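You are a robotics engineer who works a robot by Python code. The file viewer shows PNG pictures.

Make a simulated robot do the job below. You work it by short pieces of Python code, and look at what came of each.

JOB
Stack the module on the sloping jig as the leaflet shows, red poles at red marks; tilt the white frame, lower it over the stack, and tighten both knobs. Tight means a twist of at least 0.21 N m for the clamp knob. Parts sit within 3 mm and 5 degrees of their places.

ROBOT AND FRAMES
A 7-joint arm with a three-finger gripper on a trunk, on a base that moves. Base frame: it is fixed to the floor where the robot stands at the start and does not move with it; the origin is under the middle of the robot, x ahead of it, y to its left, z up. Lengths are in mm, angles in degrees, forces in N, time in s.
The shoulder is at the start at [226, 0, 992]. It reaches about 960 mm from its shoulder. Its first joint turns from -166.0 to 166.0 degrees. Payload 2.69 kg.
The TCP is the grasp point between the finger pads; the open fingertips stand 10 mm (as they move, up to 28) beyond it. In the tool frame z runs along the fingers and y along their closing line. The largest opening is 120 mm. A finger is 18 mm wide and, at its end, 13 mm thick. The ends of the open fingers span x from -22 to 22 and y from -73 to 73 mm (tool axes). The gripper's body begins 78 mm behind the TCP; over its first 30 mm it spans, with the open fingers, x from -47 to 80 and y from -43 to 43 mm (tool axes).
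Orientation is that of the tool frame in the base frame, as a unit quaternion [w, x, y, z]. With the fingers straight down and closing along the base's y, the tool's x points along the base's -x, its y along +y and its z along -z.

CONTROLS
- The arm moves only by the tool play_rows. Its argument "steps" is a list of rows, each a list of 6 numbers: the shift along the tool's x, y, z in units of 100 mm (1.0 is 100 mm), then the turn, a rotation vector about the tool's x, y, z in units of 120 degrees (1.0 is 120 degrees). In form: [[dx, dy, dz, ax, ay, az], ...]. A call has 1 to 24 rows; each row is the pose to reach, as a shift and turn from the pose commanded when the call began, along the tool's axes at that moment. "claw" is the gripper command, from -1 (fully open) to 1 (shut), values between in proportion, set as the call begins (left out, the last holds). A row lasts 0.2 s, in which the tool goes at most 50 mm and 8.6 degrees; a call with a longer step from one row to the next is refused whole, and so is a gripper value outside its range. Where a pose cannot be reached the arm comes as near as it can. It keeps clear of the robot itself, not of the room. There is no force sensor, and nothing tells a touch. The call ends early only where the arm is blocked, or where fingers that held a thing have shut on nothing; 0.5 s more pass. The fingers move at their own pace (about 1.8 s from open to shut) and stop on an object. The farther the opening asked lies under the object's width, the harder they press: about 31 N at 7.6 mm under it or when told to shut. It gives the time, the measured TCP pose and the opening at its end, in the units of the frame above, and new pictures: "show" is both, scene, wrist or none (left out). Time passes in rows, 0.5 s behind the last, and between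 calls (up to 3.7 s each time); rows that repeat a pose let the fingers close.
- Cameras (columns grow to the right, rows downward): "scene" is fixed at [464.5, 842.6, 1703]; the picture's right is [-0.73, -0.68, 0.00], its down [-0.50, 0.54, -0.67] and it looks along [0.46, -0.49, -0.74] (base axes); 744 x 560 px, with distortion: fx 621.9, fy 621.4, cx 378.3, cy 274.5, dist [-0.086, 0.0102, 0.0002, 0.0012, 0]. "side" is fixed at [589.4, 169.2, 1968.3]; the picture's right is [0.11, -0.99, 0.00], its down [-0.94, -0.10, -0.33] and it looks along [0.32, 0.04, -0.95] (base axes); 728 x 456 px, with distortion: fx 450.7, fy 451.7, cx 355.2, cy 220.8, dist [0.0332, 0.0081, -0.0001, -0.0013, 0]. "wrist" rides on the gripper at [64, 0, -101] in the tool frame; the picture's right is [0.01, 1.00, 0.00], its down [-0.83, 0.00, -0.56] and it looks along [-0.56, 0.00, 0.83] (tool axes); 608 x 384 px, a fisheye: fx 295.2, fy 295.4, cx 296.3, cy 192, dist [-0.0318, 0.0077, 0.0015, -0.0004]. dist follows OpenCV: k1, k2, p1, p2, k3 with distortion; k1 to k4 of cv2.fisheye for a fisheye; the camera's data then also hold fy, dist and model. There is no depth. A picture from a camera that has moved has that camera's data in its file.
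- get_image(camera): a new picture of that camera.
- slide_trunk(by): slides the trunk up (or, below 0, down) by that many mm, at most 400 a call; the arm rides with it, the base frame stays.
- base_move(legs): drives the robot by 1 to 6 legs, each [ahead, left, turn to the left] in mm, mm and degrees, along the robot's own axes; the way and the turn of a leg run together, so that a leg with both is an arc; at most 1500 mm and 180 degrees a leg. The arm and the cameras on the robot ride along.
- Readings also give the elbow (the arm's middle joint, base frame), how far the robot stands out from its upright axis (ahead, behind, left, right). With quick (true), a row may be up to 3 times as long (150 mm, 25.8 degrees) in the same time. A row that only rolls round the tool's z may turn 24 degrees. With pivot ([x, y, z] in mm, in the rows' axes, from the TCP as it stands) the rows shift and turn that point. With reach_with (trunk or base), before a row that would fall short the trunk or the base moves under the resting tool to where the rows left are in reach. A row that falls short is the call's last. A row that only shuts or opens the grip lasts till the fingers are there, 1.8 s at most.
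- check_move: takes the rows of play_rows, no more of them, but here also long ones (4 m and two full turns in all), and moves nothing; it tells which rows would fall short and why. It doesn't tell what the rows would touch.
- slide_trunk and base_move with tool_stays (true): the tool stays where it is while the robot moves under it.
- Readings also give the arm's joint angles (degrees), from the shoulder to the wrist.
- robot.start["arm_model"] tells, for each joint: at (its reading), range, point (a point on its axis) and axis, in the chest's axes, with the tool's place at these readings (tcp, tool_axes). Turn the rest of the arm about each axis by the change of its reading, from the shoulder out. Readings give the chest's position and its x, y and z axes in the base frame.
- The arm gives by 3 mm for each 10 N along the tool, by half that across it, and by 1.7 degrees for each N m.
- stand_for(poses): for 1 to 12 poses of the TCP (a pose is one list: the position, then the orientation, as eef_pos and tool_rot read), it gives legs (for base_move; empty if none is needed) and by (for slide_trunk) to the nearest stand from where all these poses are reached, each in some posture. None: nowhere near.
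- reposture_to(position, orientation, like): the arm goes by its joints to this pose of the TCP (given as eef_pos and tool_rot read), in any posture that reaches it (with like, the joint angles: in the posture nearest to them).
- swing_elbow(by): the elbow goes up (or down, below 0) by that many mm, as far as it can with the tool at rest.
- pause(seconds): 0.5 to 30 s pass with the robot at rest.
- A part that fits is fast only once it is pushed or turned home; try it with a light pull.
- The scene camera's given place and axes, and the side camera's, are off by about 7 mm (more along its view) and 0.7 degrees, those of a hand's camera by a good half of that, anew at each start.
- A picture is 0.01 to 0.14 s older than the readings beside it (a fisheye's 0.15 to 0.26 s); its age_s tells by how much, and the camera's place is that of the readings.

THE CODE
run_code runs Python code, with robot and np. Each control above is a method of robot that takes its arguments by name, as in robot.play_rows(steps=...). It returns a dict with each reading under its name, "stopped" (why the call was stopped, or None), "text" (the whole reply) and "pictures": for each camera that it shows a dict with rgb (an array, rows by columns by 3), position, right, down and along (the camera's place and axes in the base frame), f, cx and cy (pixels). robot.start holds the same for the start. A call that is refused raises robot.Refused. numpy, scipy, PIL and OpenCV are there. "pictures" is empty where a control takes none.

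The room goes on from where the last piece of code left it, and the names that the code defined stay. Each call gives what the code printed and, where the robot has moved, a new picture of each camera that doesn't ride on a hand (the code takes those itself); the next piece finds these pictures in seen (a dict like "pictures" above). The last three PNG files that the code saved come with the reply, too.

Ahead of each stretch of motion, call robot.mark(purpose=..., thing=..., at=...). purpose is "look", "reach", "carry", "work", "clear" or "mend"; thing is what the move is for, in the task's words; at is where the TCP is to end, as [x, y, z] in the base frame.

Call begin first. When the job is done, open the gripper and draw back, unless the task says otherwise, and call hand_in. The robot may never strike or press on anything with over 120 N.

Request:
begin()

```text
The code runs in /workdir/runs/start0.
t: 0.0
eef_pos: [383.5, 316.0, 1110.7]
tool_rot: [0.0, 0.0, 1.0, 0.0]
opening: 120.0
joint angles: [-1.7, 116.5, -52.2, 104.0, -51.4, 115.2, -56.2]
elbow: [536.7, 38.3, 1173.3]
trunk travel left (down, up): [-569.0, 44.0]
robot x, y, heading: [0.3, -0.1, -0.2]
stands out: [614.0, 306.0, 397.0, 306.0]
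chest position: [126.5, -0.8, 990.7]
chest axes: [[1.0, 0.0, 0.0], [0.0, 1.0, 0.0], [0.0, 0.0, 1.0]]
at 0 s; pictures: scene, side
```

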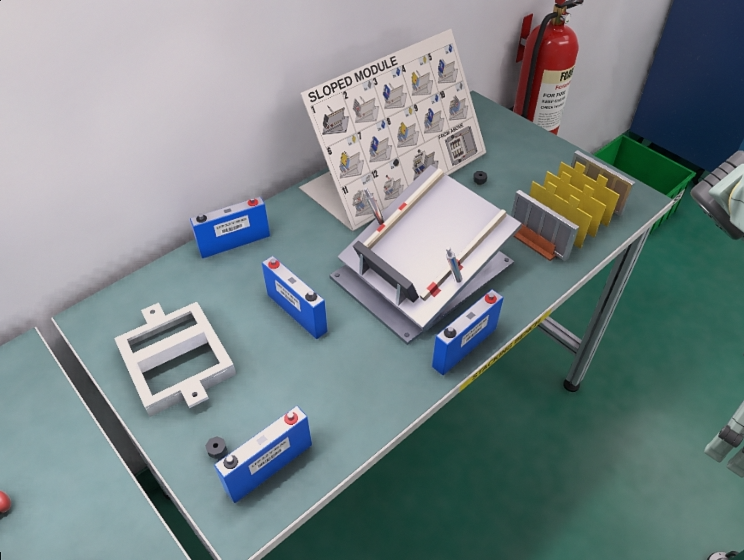

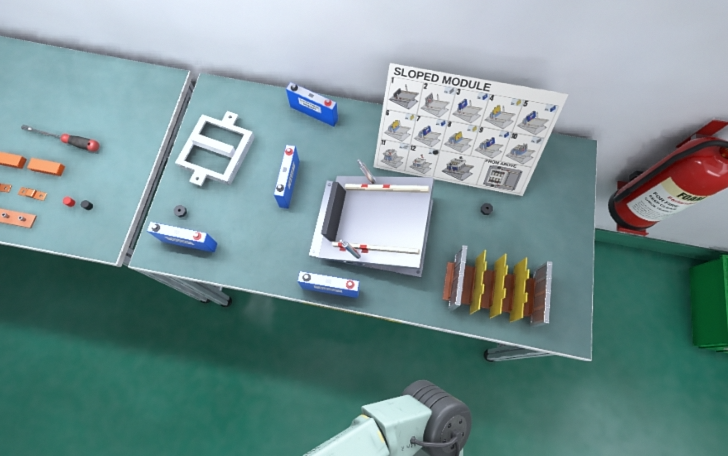

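```python
import cv2, pickle, os
from PIL import Image
print(robot.start.keys())
print(robot.start['text'])
print(robot.start['arm_model'])
P0=robot.start['pictures']
for k,v in P0.items(): print(k,{a:(b if a!='rgb' else b.shape) for a,b in v.items()})
def crop(p,x0,y0,x1,y1,s,name):
    im=p['rgb'] if isinstance(p,dict) else p
    c=cv2.resize(im[y0:y1,x0:x1],None,fx=s,fy=s,interpolation=cv2.INTER_CUBIC)
    Image.fromarray(c).save(name)
crop(P0['scene'],290,20,500,240,5,'a.png')
crop(P0['side'],365,55,575,205,6,'b.png')
w=robot.get_image(camera='wrist')
print(w.keys(), w['text'])
Image.fromarray(w['pictures']['wrist']['rgb']).save('c.png')
```

```text
dict_keys(['stopped', 'text', 't', 'eef_pos', 'tool_rot', 'opening', 'joint angles', 'elbow', 'trunk travel left (down, up)', 'robot x, y, heading', 'stands out', 'chest position', 'chest axes', 'pictures', 'arm_model'])
t: 0.0
eef_pos: [383.5, 316.0, 1110.7]
tool_rot: [0.0, 0.0, 1.0, 0.0]
opening: 120.0
joint angles: [-1.7, 116.5, -52.2, 104.0, -51.4, 115.2, -56.2]
elbow: [536.7, 38.3, 1173.3]
trunk travel left (down, up): [-569.0, 44.0]
robot x, y, heading: [0.3, -0.1, -0.2]
stands out: [614.0, 306.0, 397.0, 306.0]
chest position: [126.5, -0.8, 990.7]
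chest axes: [[1.0, 0.0, 0.0], [0.0, 1.0, 0.0], [0.0, 0.0, 1.0]]
{'at': [-1.68, 116.45, -52.17, 103.95, -51.38, 115.16, -56.22], 'range': [[-164.0, 164.0], [-66.0, 124.0], [-147.0, 147.0], [2.0, 147.0], [-164.0, 164.0], [-115.0, 115.0], [-172.0, 172.0]], 'point': [[100.0, 0.0, 100.0], [100.0, 0.0, 0.0], [196.7, 2.8, 48.1], [411.7, 37.0, 179.7], [381.9, 131.2, 248.7], [258.6, 315.3, 352.9], [258.6, 315.3, 282.9]], 'axis': [[0.0, 0.0, -1.0], [0.0294, -0.9996, 0.0], [0.8949, 0.0263, 0.4454], [-0.3336, -0.6235, 0.7071], [-0.5033, 0.752, 0.4256], [-0.831, -0.5563, 0.0001], [-0.0004, 0.0003, -1.0]], 'slides': [False, False, False, False, False, False, False], 'tcp': [258.6, 315.4, 117.5], 'tool_axes': [[-1.0, -0.0004, 0.0004], [-0.0004, 1.0, 0.0003], [-0.0004, 0.0003, -1.0]]}
scene {'position': array([ 464.5,  842.6, 1703. ]), 'right': array([-0.7307, -0.6827,  0.    ]), 'down': array([-0.504 ,  0.5395, -0.6744]), 'along': array([ 0.4604, -0.4928, -0.7383]), 'f': 621.9, 'cx': 378.3, 'cy': 274.5, 'fy': 621.4, 'dist': array([-0.086 ,  0.0102,  0.0002,  0.0012,  0.    ]), 'model': 'radial', 'age_s': 0.032, 'rgb': (560, 744, 3)}
wrist {'position': array([ 320.3,  316.7, 1211.5]), 'right': array([-4.6e-03,  1.0e+00, -3.0e-04]), 'down': array([0.8321, 0.004 , 0.5546]), 'along': array([ 0.5546,  0.0023, -0.8321]), 'f': 295.2, 'cx': 296.3, 'cy': 192.0, 'fy': 295.4, 'dist': array([-0.0318,  0.0077,  0.0015, -0.0004]), 'model': 'fisheye', 'age_s': 0.258, 'rgb': (384, 608, 3)}
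side {'position': array([ 589.4,  169.2, 1968.3]), 'right': array([ 0.1111, -0.9938,  0.    ]), 'down': array([-0.9393, -0.105 , -0.3265]), 'along': array([ 0.3245,  0.0363, -0.9452]), 'f': 450.7, 'cx': 355.2, 'cy': 220.8, 'fy': 451.7, 'dist': array([ 0.0332,  0.0081, -0.0001, -0.0013,  0.    ]), 'model': 'radial', 'age_s': 0.04, 'rgb': (456, 728, 3)}
dict_keys(['stopped', 'text', 'taken', 'pictures']) taken
at 0 s; pictures: a.png, b.png, c.png
```

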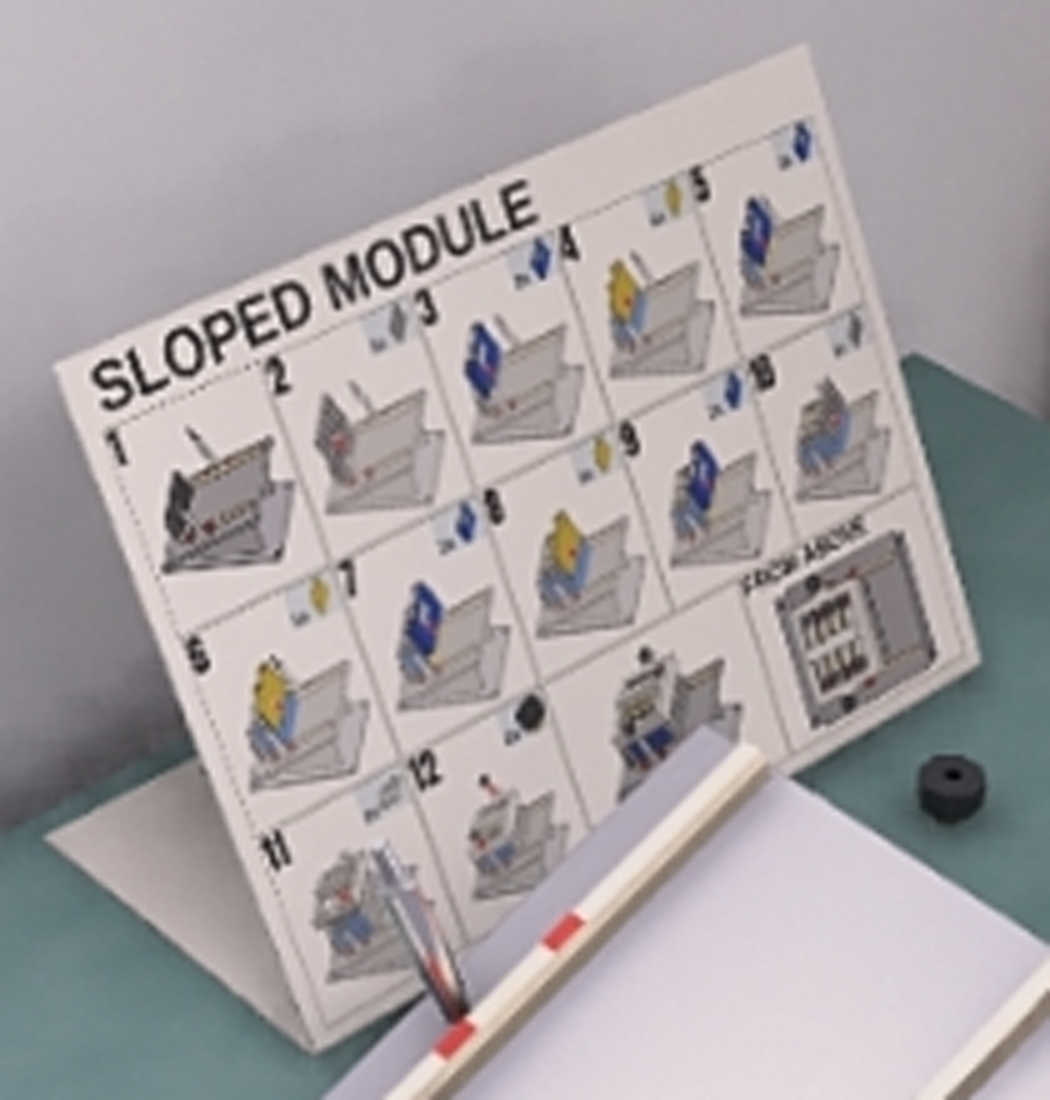

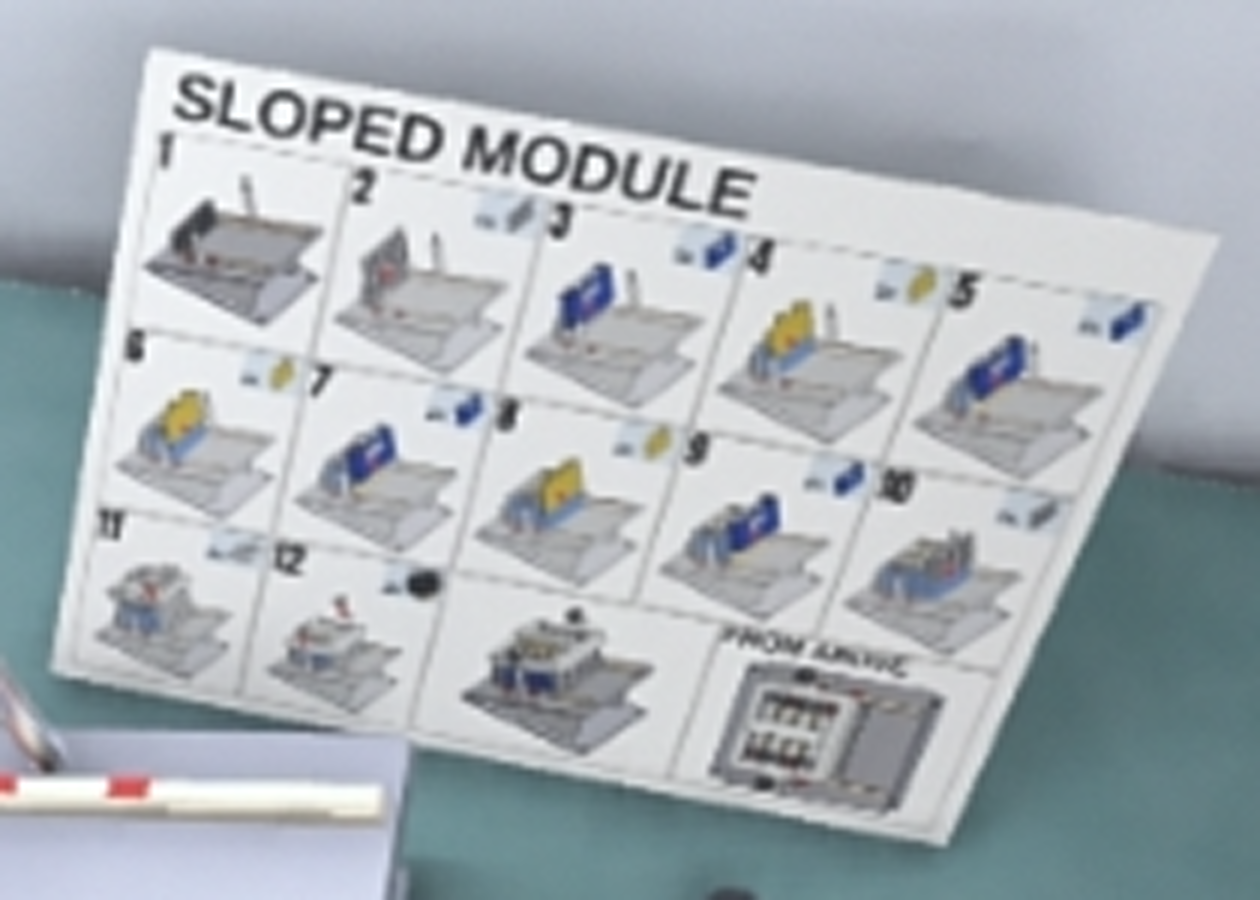

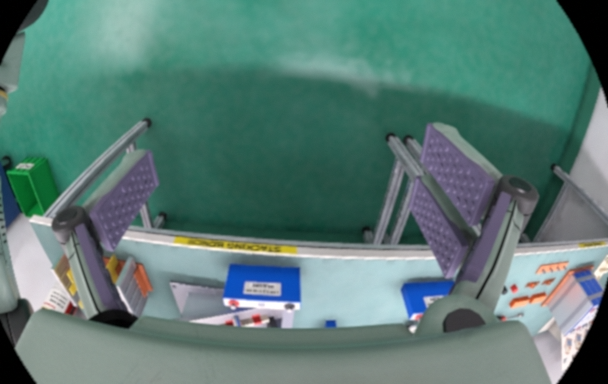

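```python
def grab(cam,n=1):
    ps=[robot.get_image(camera=cam)['pictures'][cam] for i in range(n)]
    p=dict(ps[-1]); p['rgb']=np.clip(np.mean([q['rgb'].astype(float) for q in ps],0)+.5,0,255).astype(np.uint8)
    if n>1: print(cam,'noise',np.abs(ps[0]['rgb'].astype(float)-ps[1]['rgb']).mean())
    return p
SC=grab('scene',8); SD=grab('side',8)
def crop(p,x0,y0,x1,y1,s,name,pts=None,lines=None,grid=True,gam=1):
    im=p['rgb'] if isinstance(p,dict) else p
    x0=max(0,int(x0));y0=max(0,int(y0));x1=min(im.shape[1],int(x1));y1=min(im.shape[0],int(y1))
    c=cv2.resize(im[y0:y1,x0:x1],None,fx=s,fy=s,interpolation=cv2.INTER_CUBIC)
    if gam!=1: c=(255*(c/255.)**gam).astype(np.uint8)
    c=np.ascontiguousarray(c)
    f=lambda u:(int(round((u[0]-x0+.5)*s-.5)),int(round((u[1]-y0+.5)*s-.5)))
    if grid:
        st=10 if s>=5 else 20 if s>=2.5 else 50
        for x in range((x0//st+1)*st,x1,st):
            X=f((x,0))[0]; cv2.line(c,(X,0),(X,8),(255,255,0),1); cv2.putText(c,str(x),(X-12,20),0,.38,(255,255,0),1)
            for y in range((y0//st+1)*st,y1,st): cv2.circle(c,f((x,y)),1,(255,0,255),-1)
        for y in range((y0//st+1)*st,y1,st):
            Y=f((0,y))[1]; cv2.line(c,(0,Y),(8,Y),(255,255,0),1); cv2.putText(c,str(y),(10,Y+4),0,.38,(255,255,0),1)
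    if lines is not None:
        for L in lines:
            for a,b in zip(L[:-1],L[1:]):
                if np.all(np.abs(a)<3000) and np.all(np.abs(b)<3000): cv2.line(c,f(a),f(b),(0,255,0),1,cv2.LINE_AA)
    if pts is not None:
        for u in pts: cv2.drawMarker(c,f(u),(255,128,0),cv2.MARKER_CROSS,9,1)
    if name: Image.fromarray(c).save(name)
    return c
crop(SC,320,155,530,350,6,'a.png')
crop(SD,300,150,445,285,8,'b.png')
crop(SC,500,140,645,275,8,'c.png')
```

```text
scene noise 0.7984791026625704
side noise 0.7982456140350878
at 0 s; pictures: a.png, b.png, c.png
```

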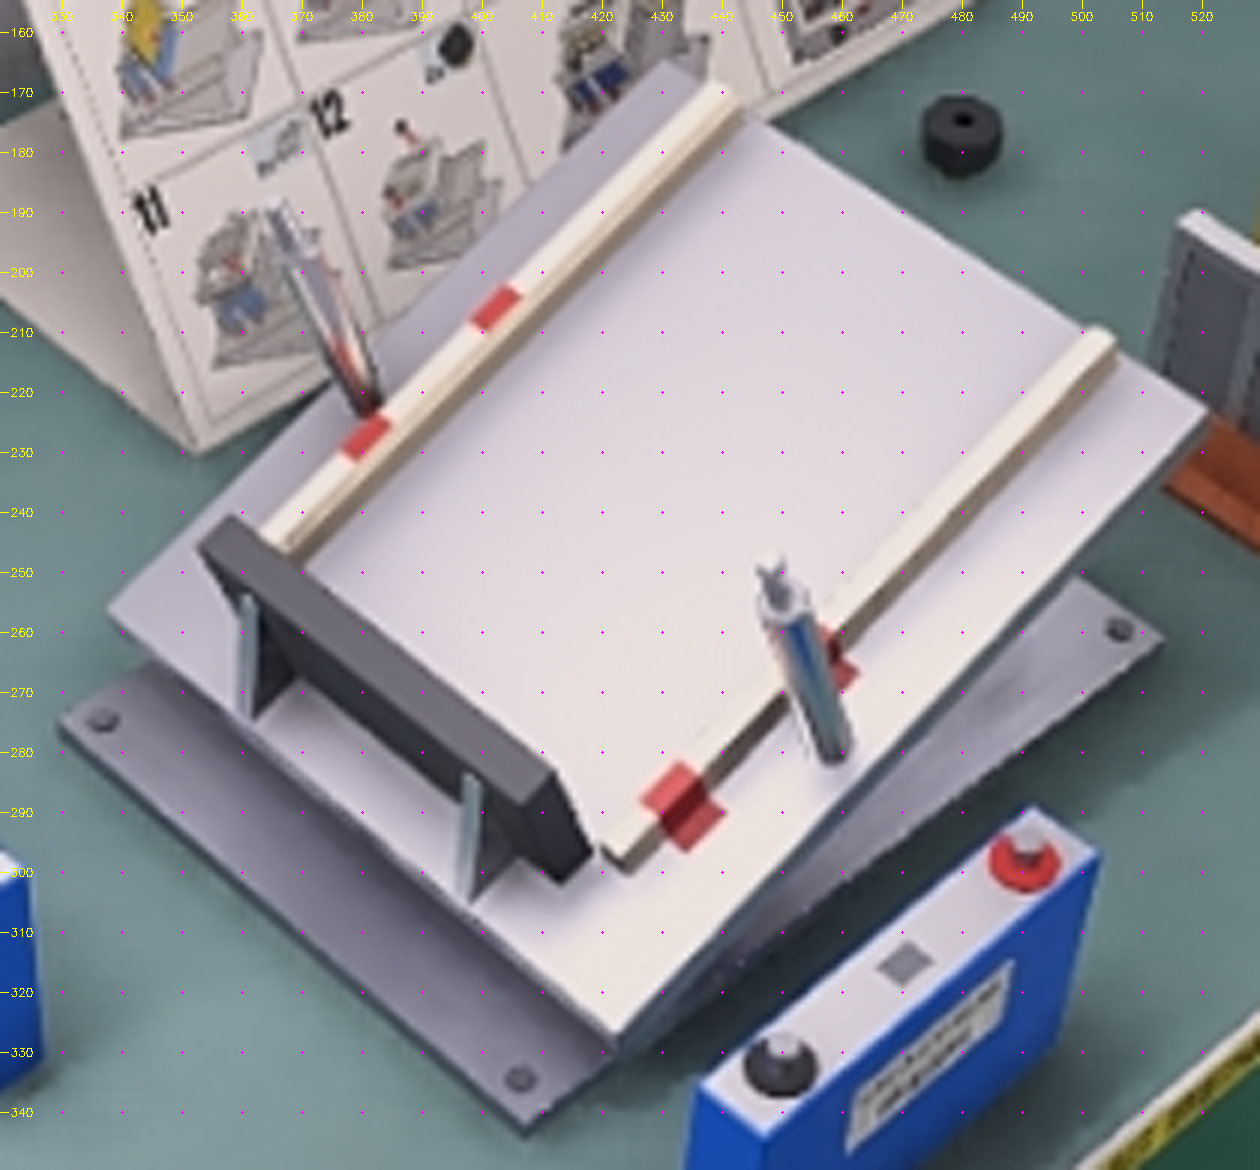

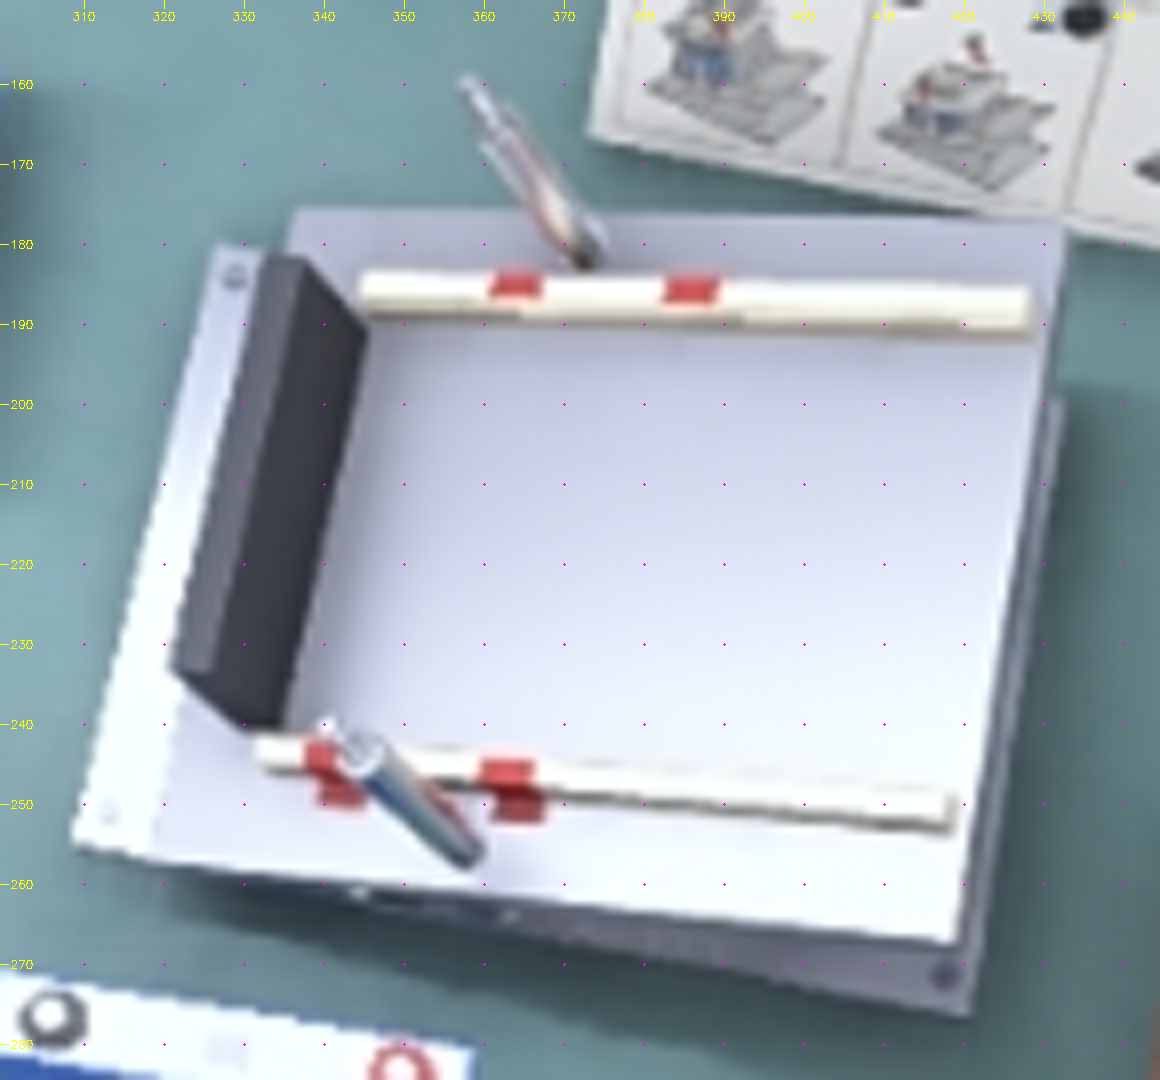

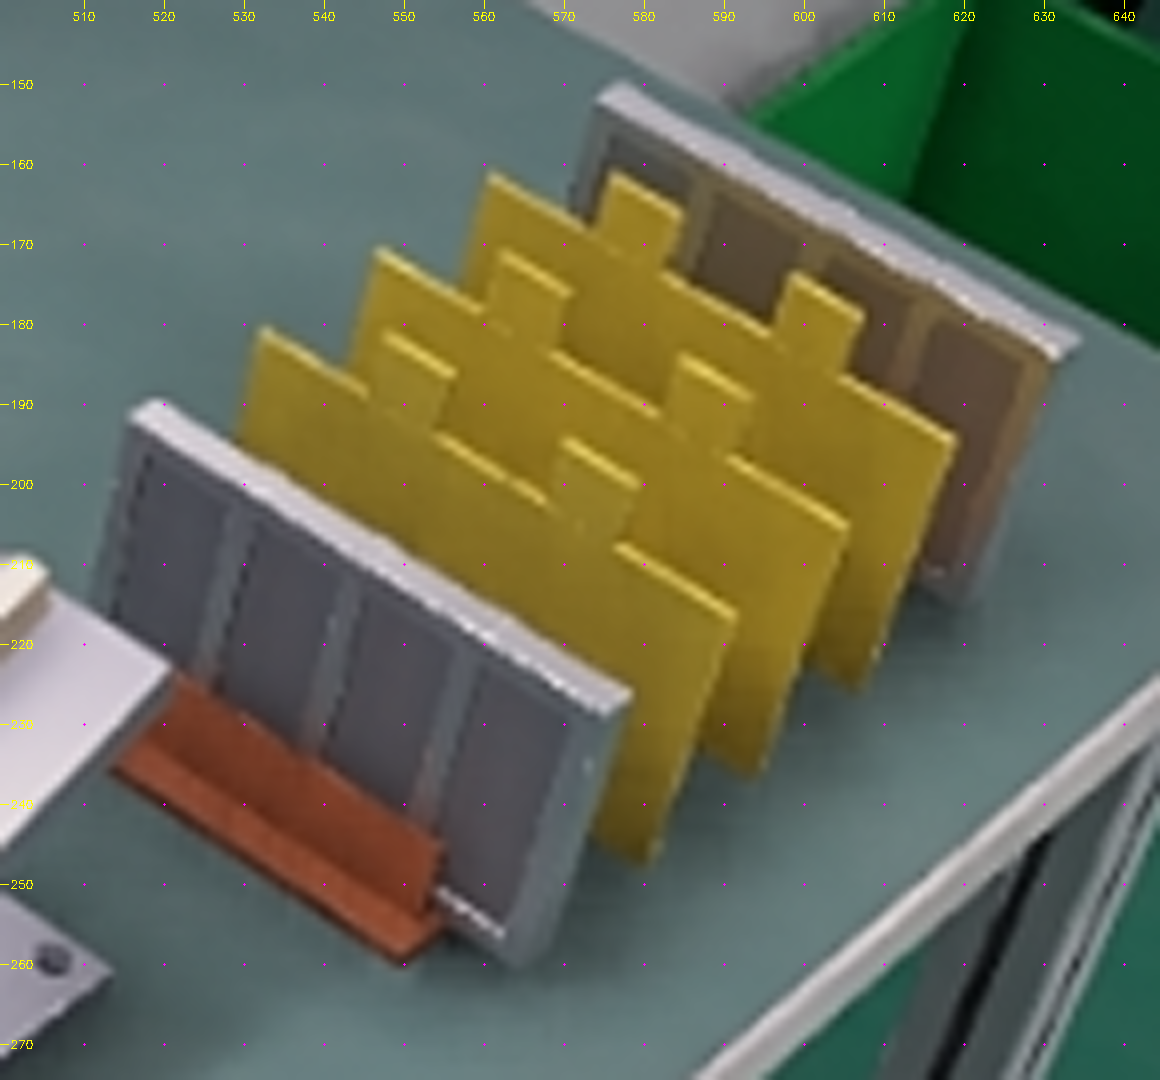

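```python
crop(SD,435,190,565,335,8,'a.png')
crop(SC,105,290,250,425,8,'b.png')
crop(SD,165,100,265,195,12,'c.png')
```

```text
at 0 s; pictures: a.png, b.png, c.png
```

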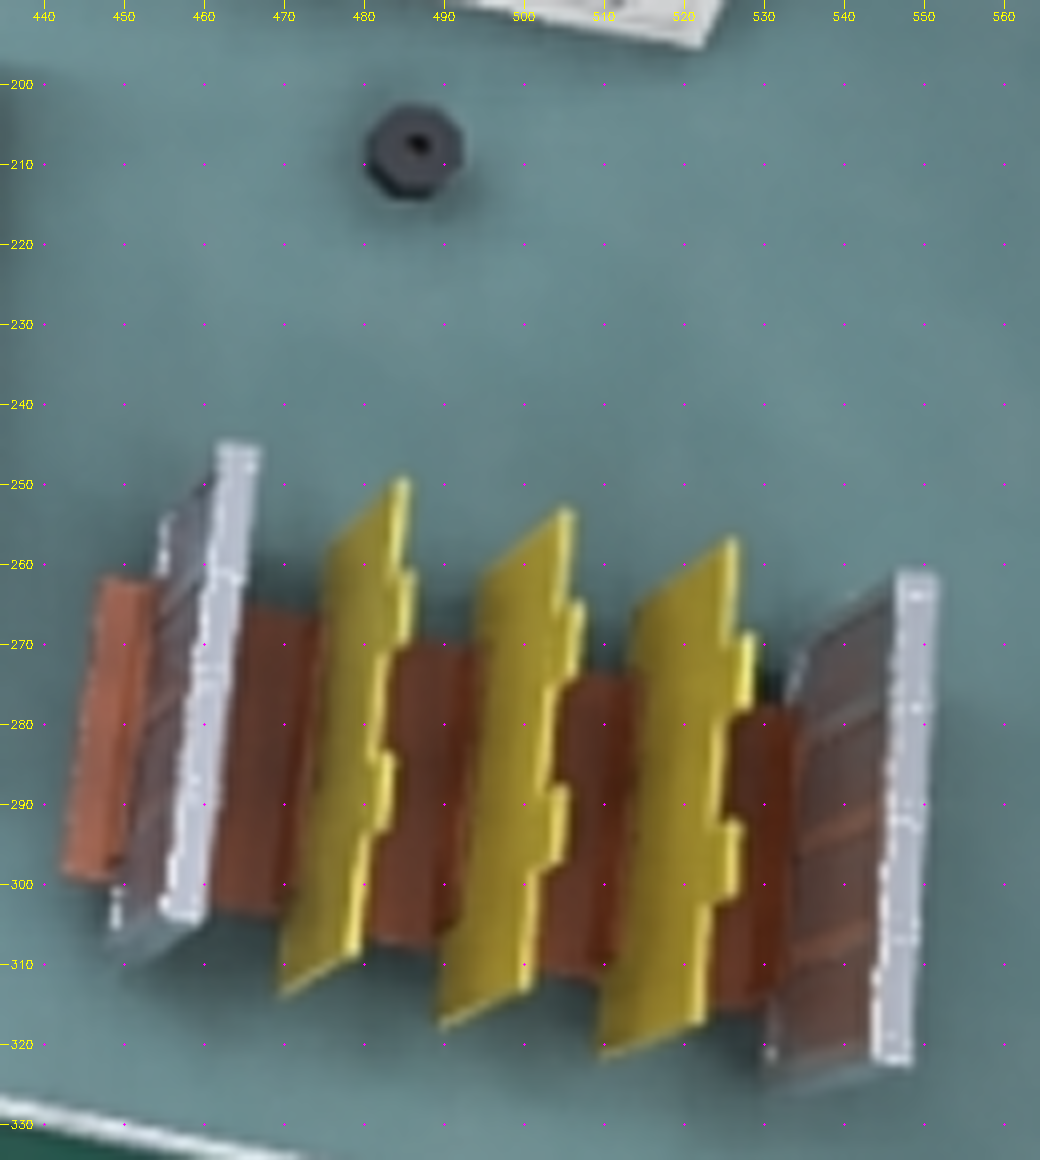

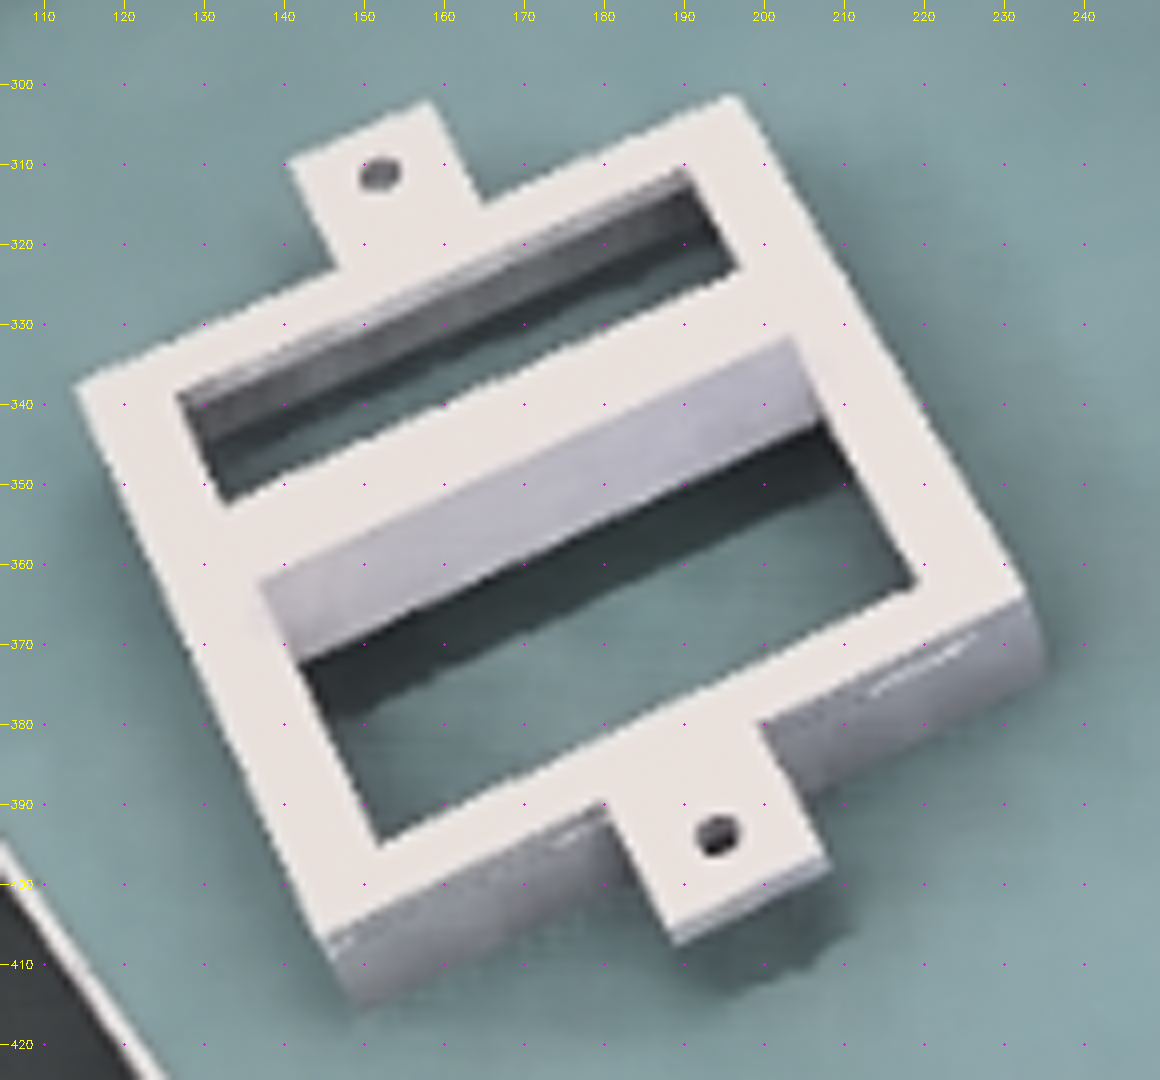

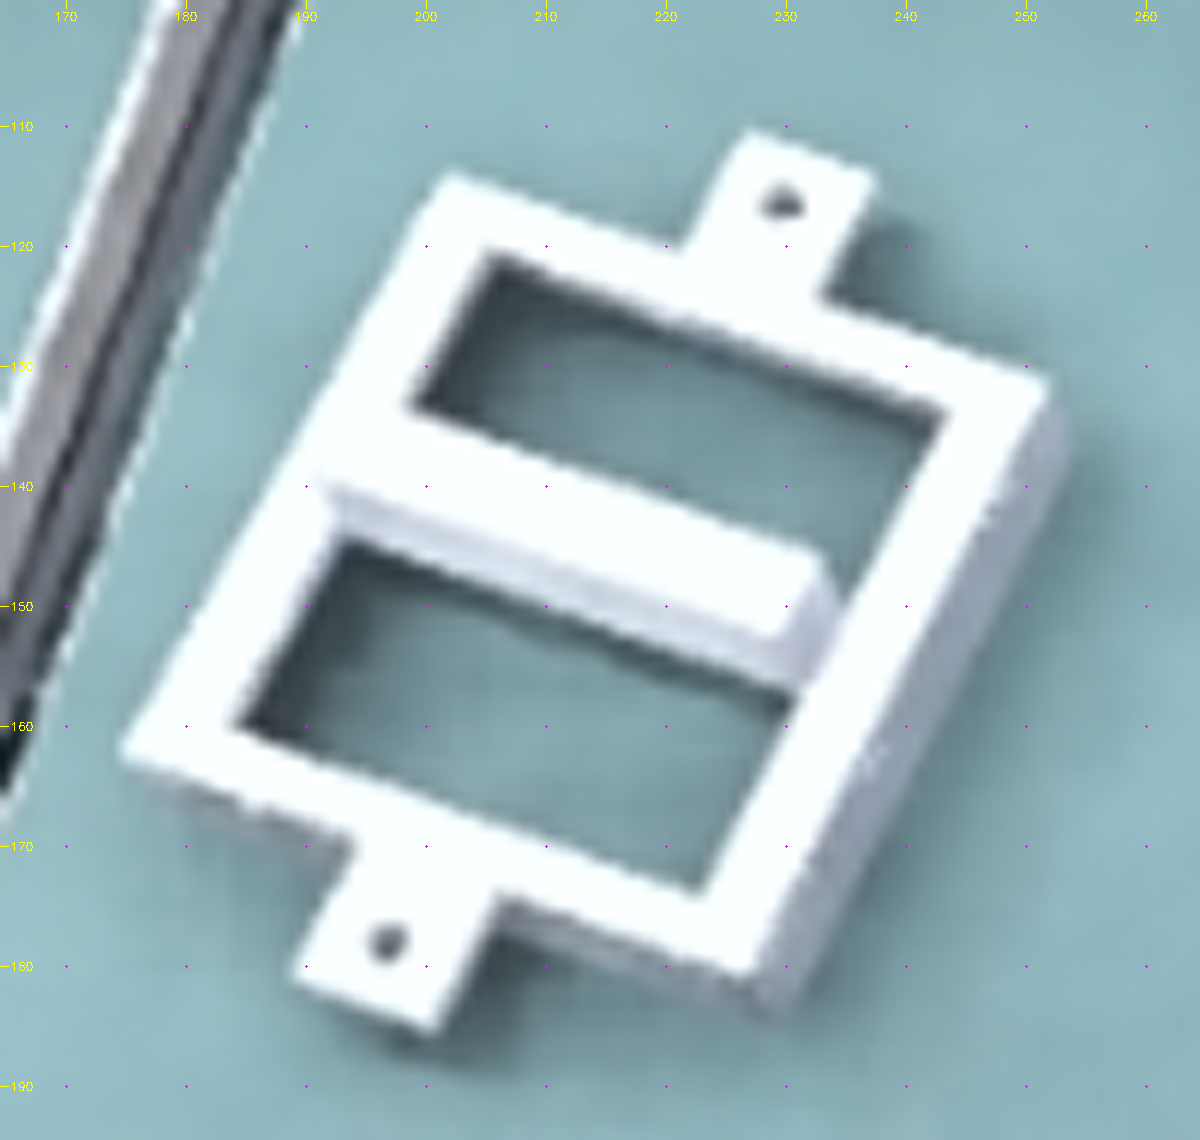

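```python
crop(SC,180,185,340,345,7,'a.png')
crop(SC,195,395,325,510,9,'b.png')
crop(SC,420,280,520,385,10,'c.png')
```

```text
at 0 s; pictures: a.png, b.png, c.png
```

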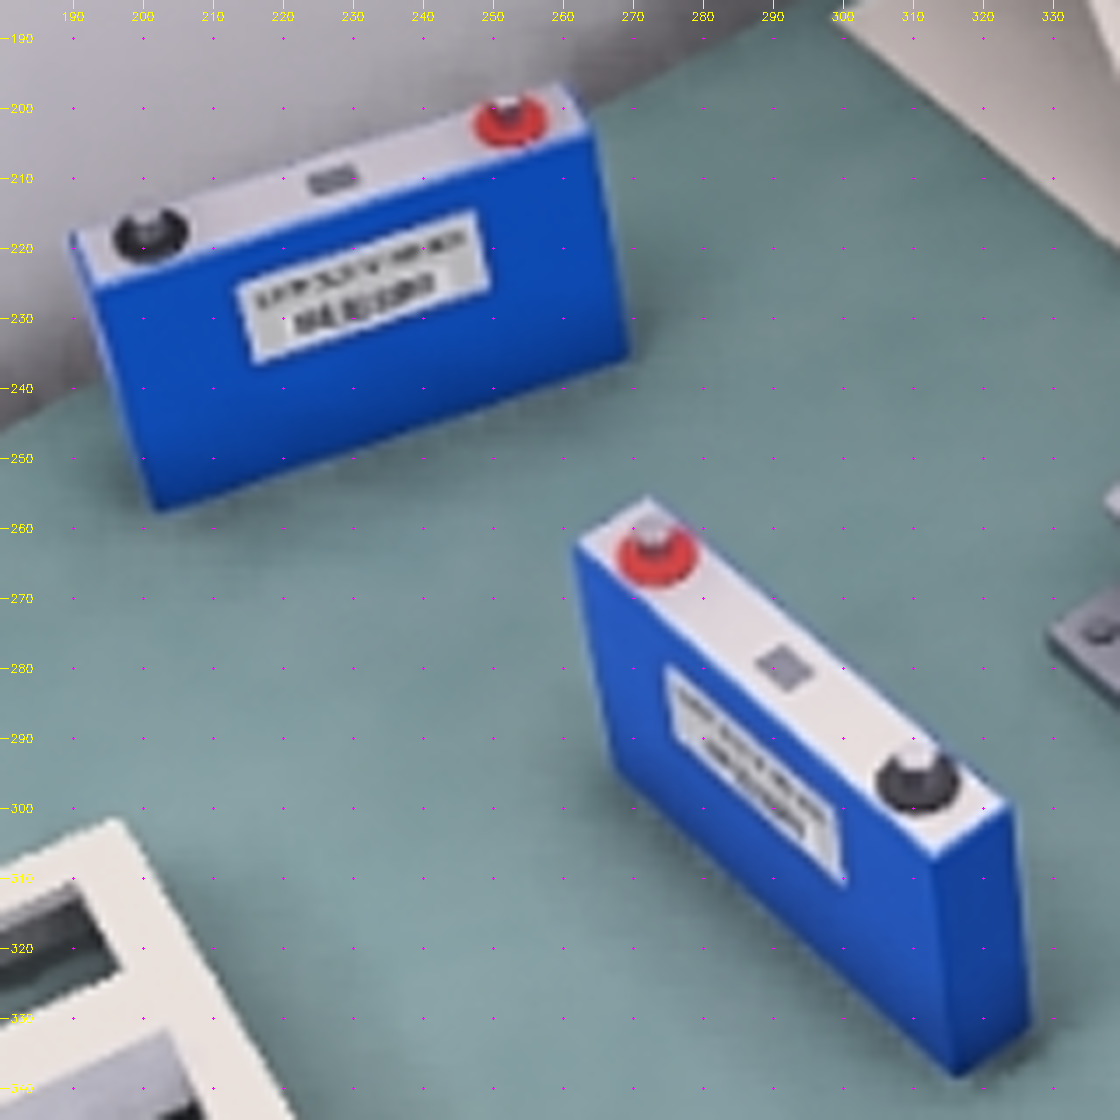

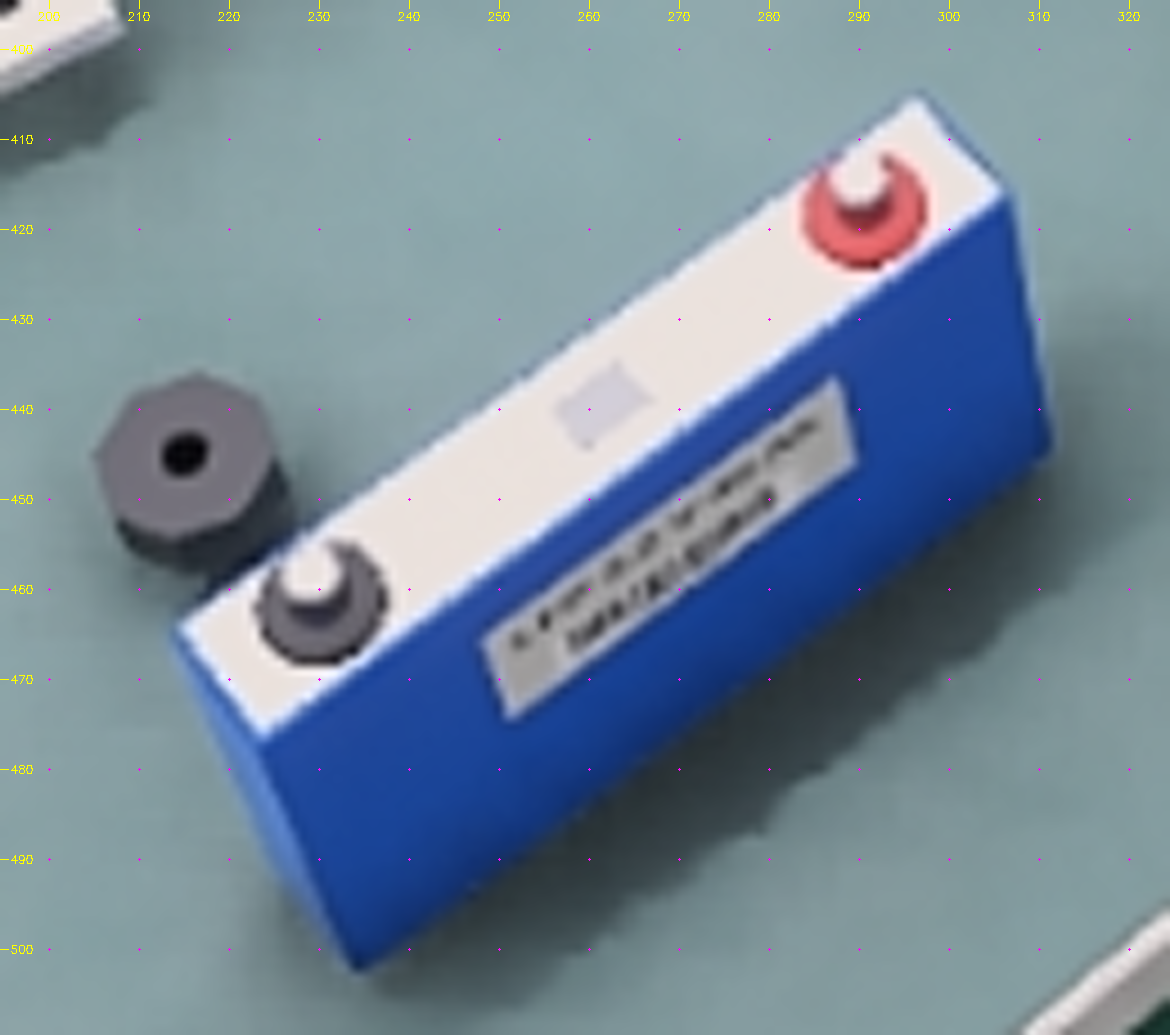

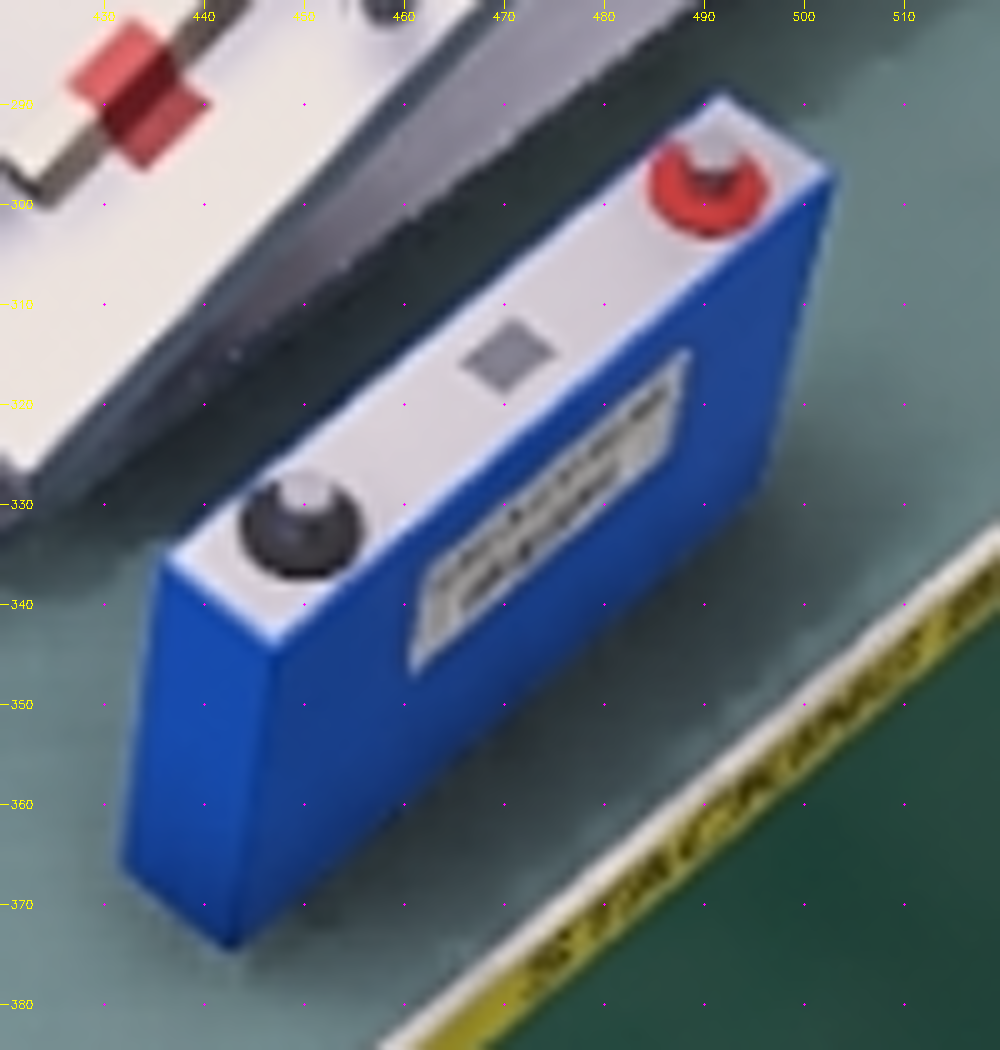

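```python
crop(SD,260,75,350,215,8,'a.png')
crop(SD,135,195,230,275,12,'b.png')
crop(SD,285,255,375,310,12,'c.png')
```

```text
at 0 s; pictures: a.png, b.png, c.png
```

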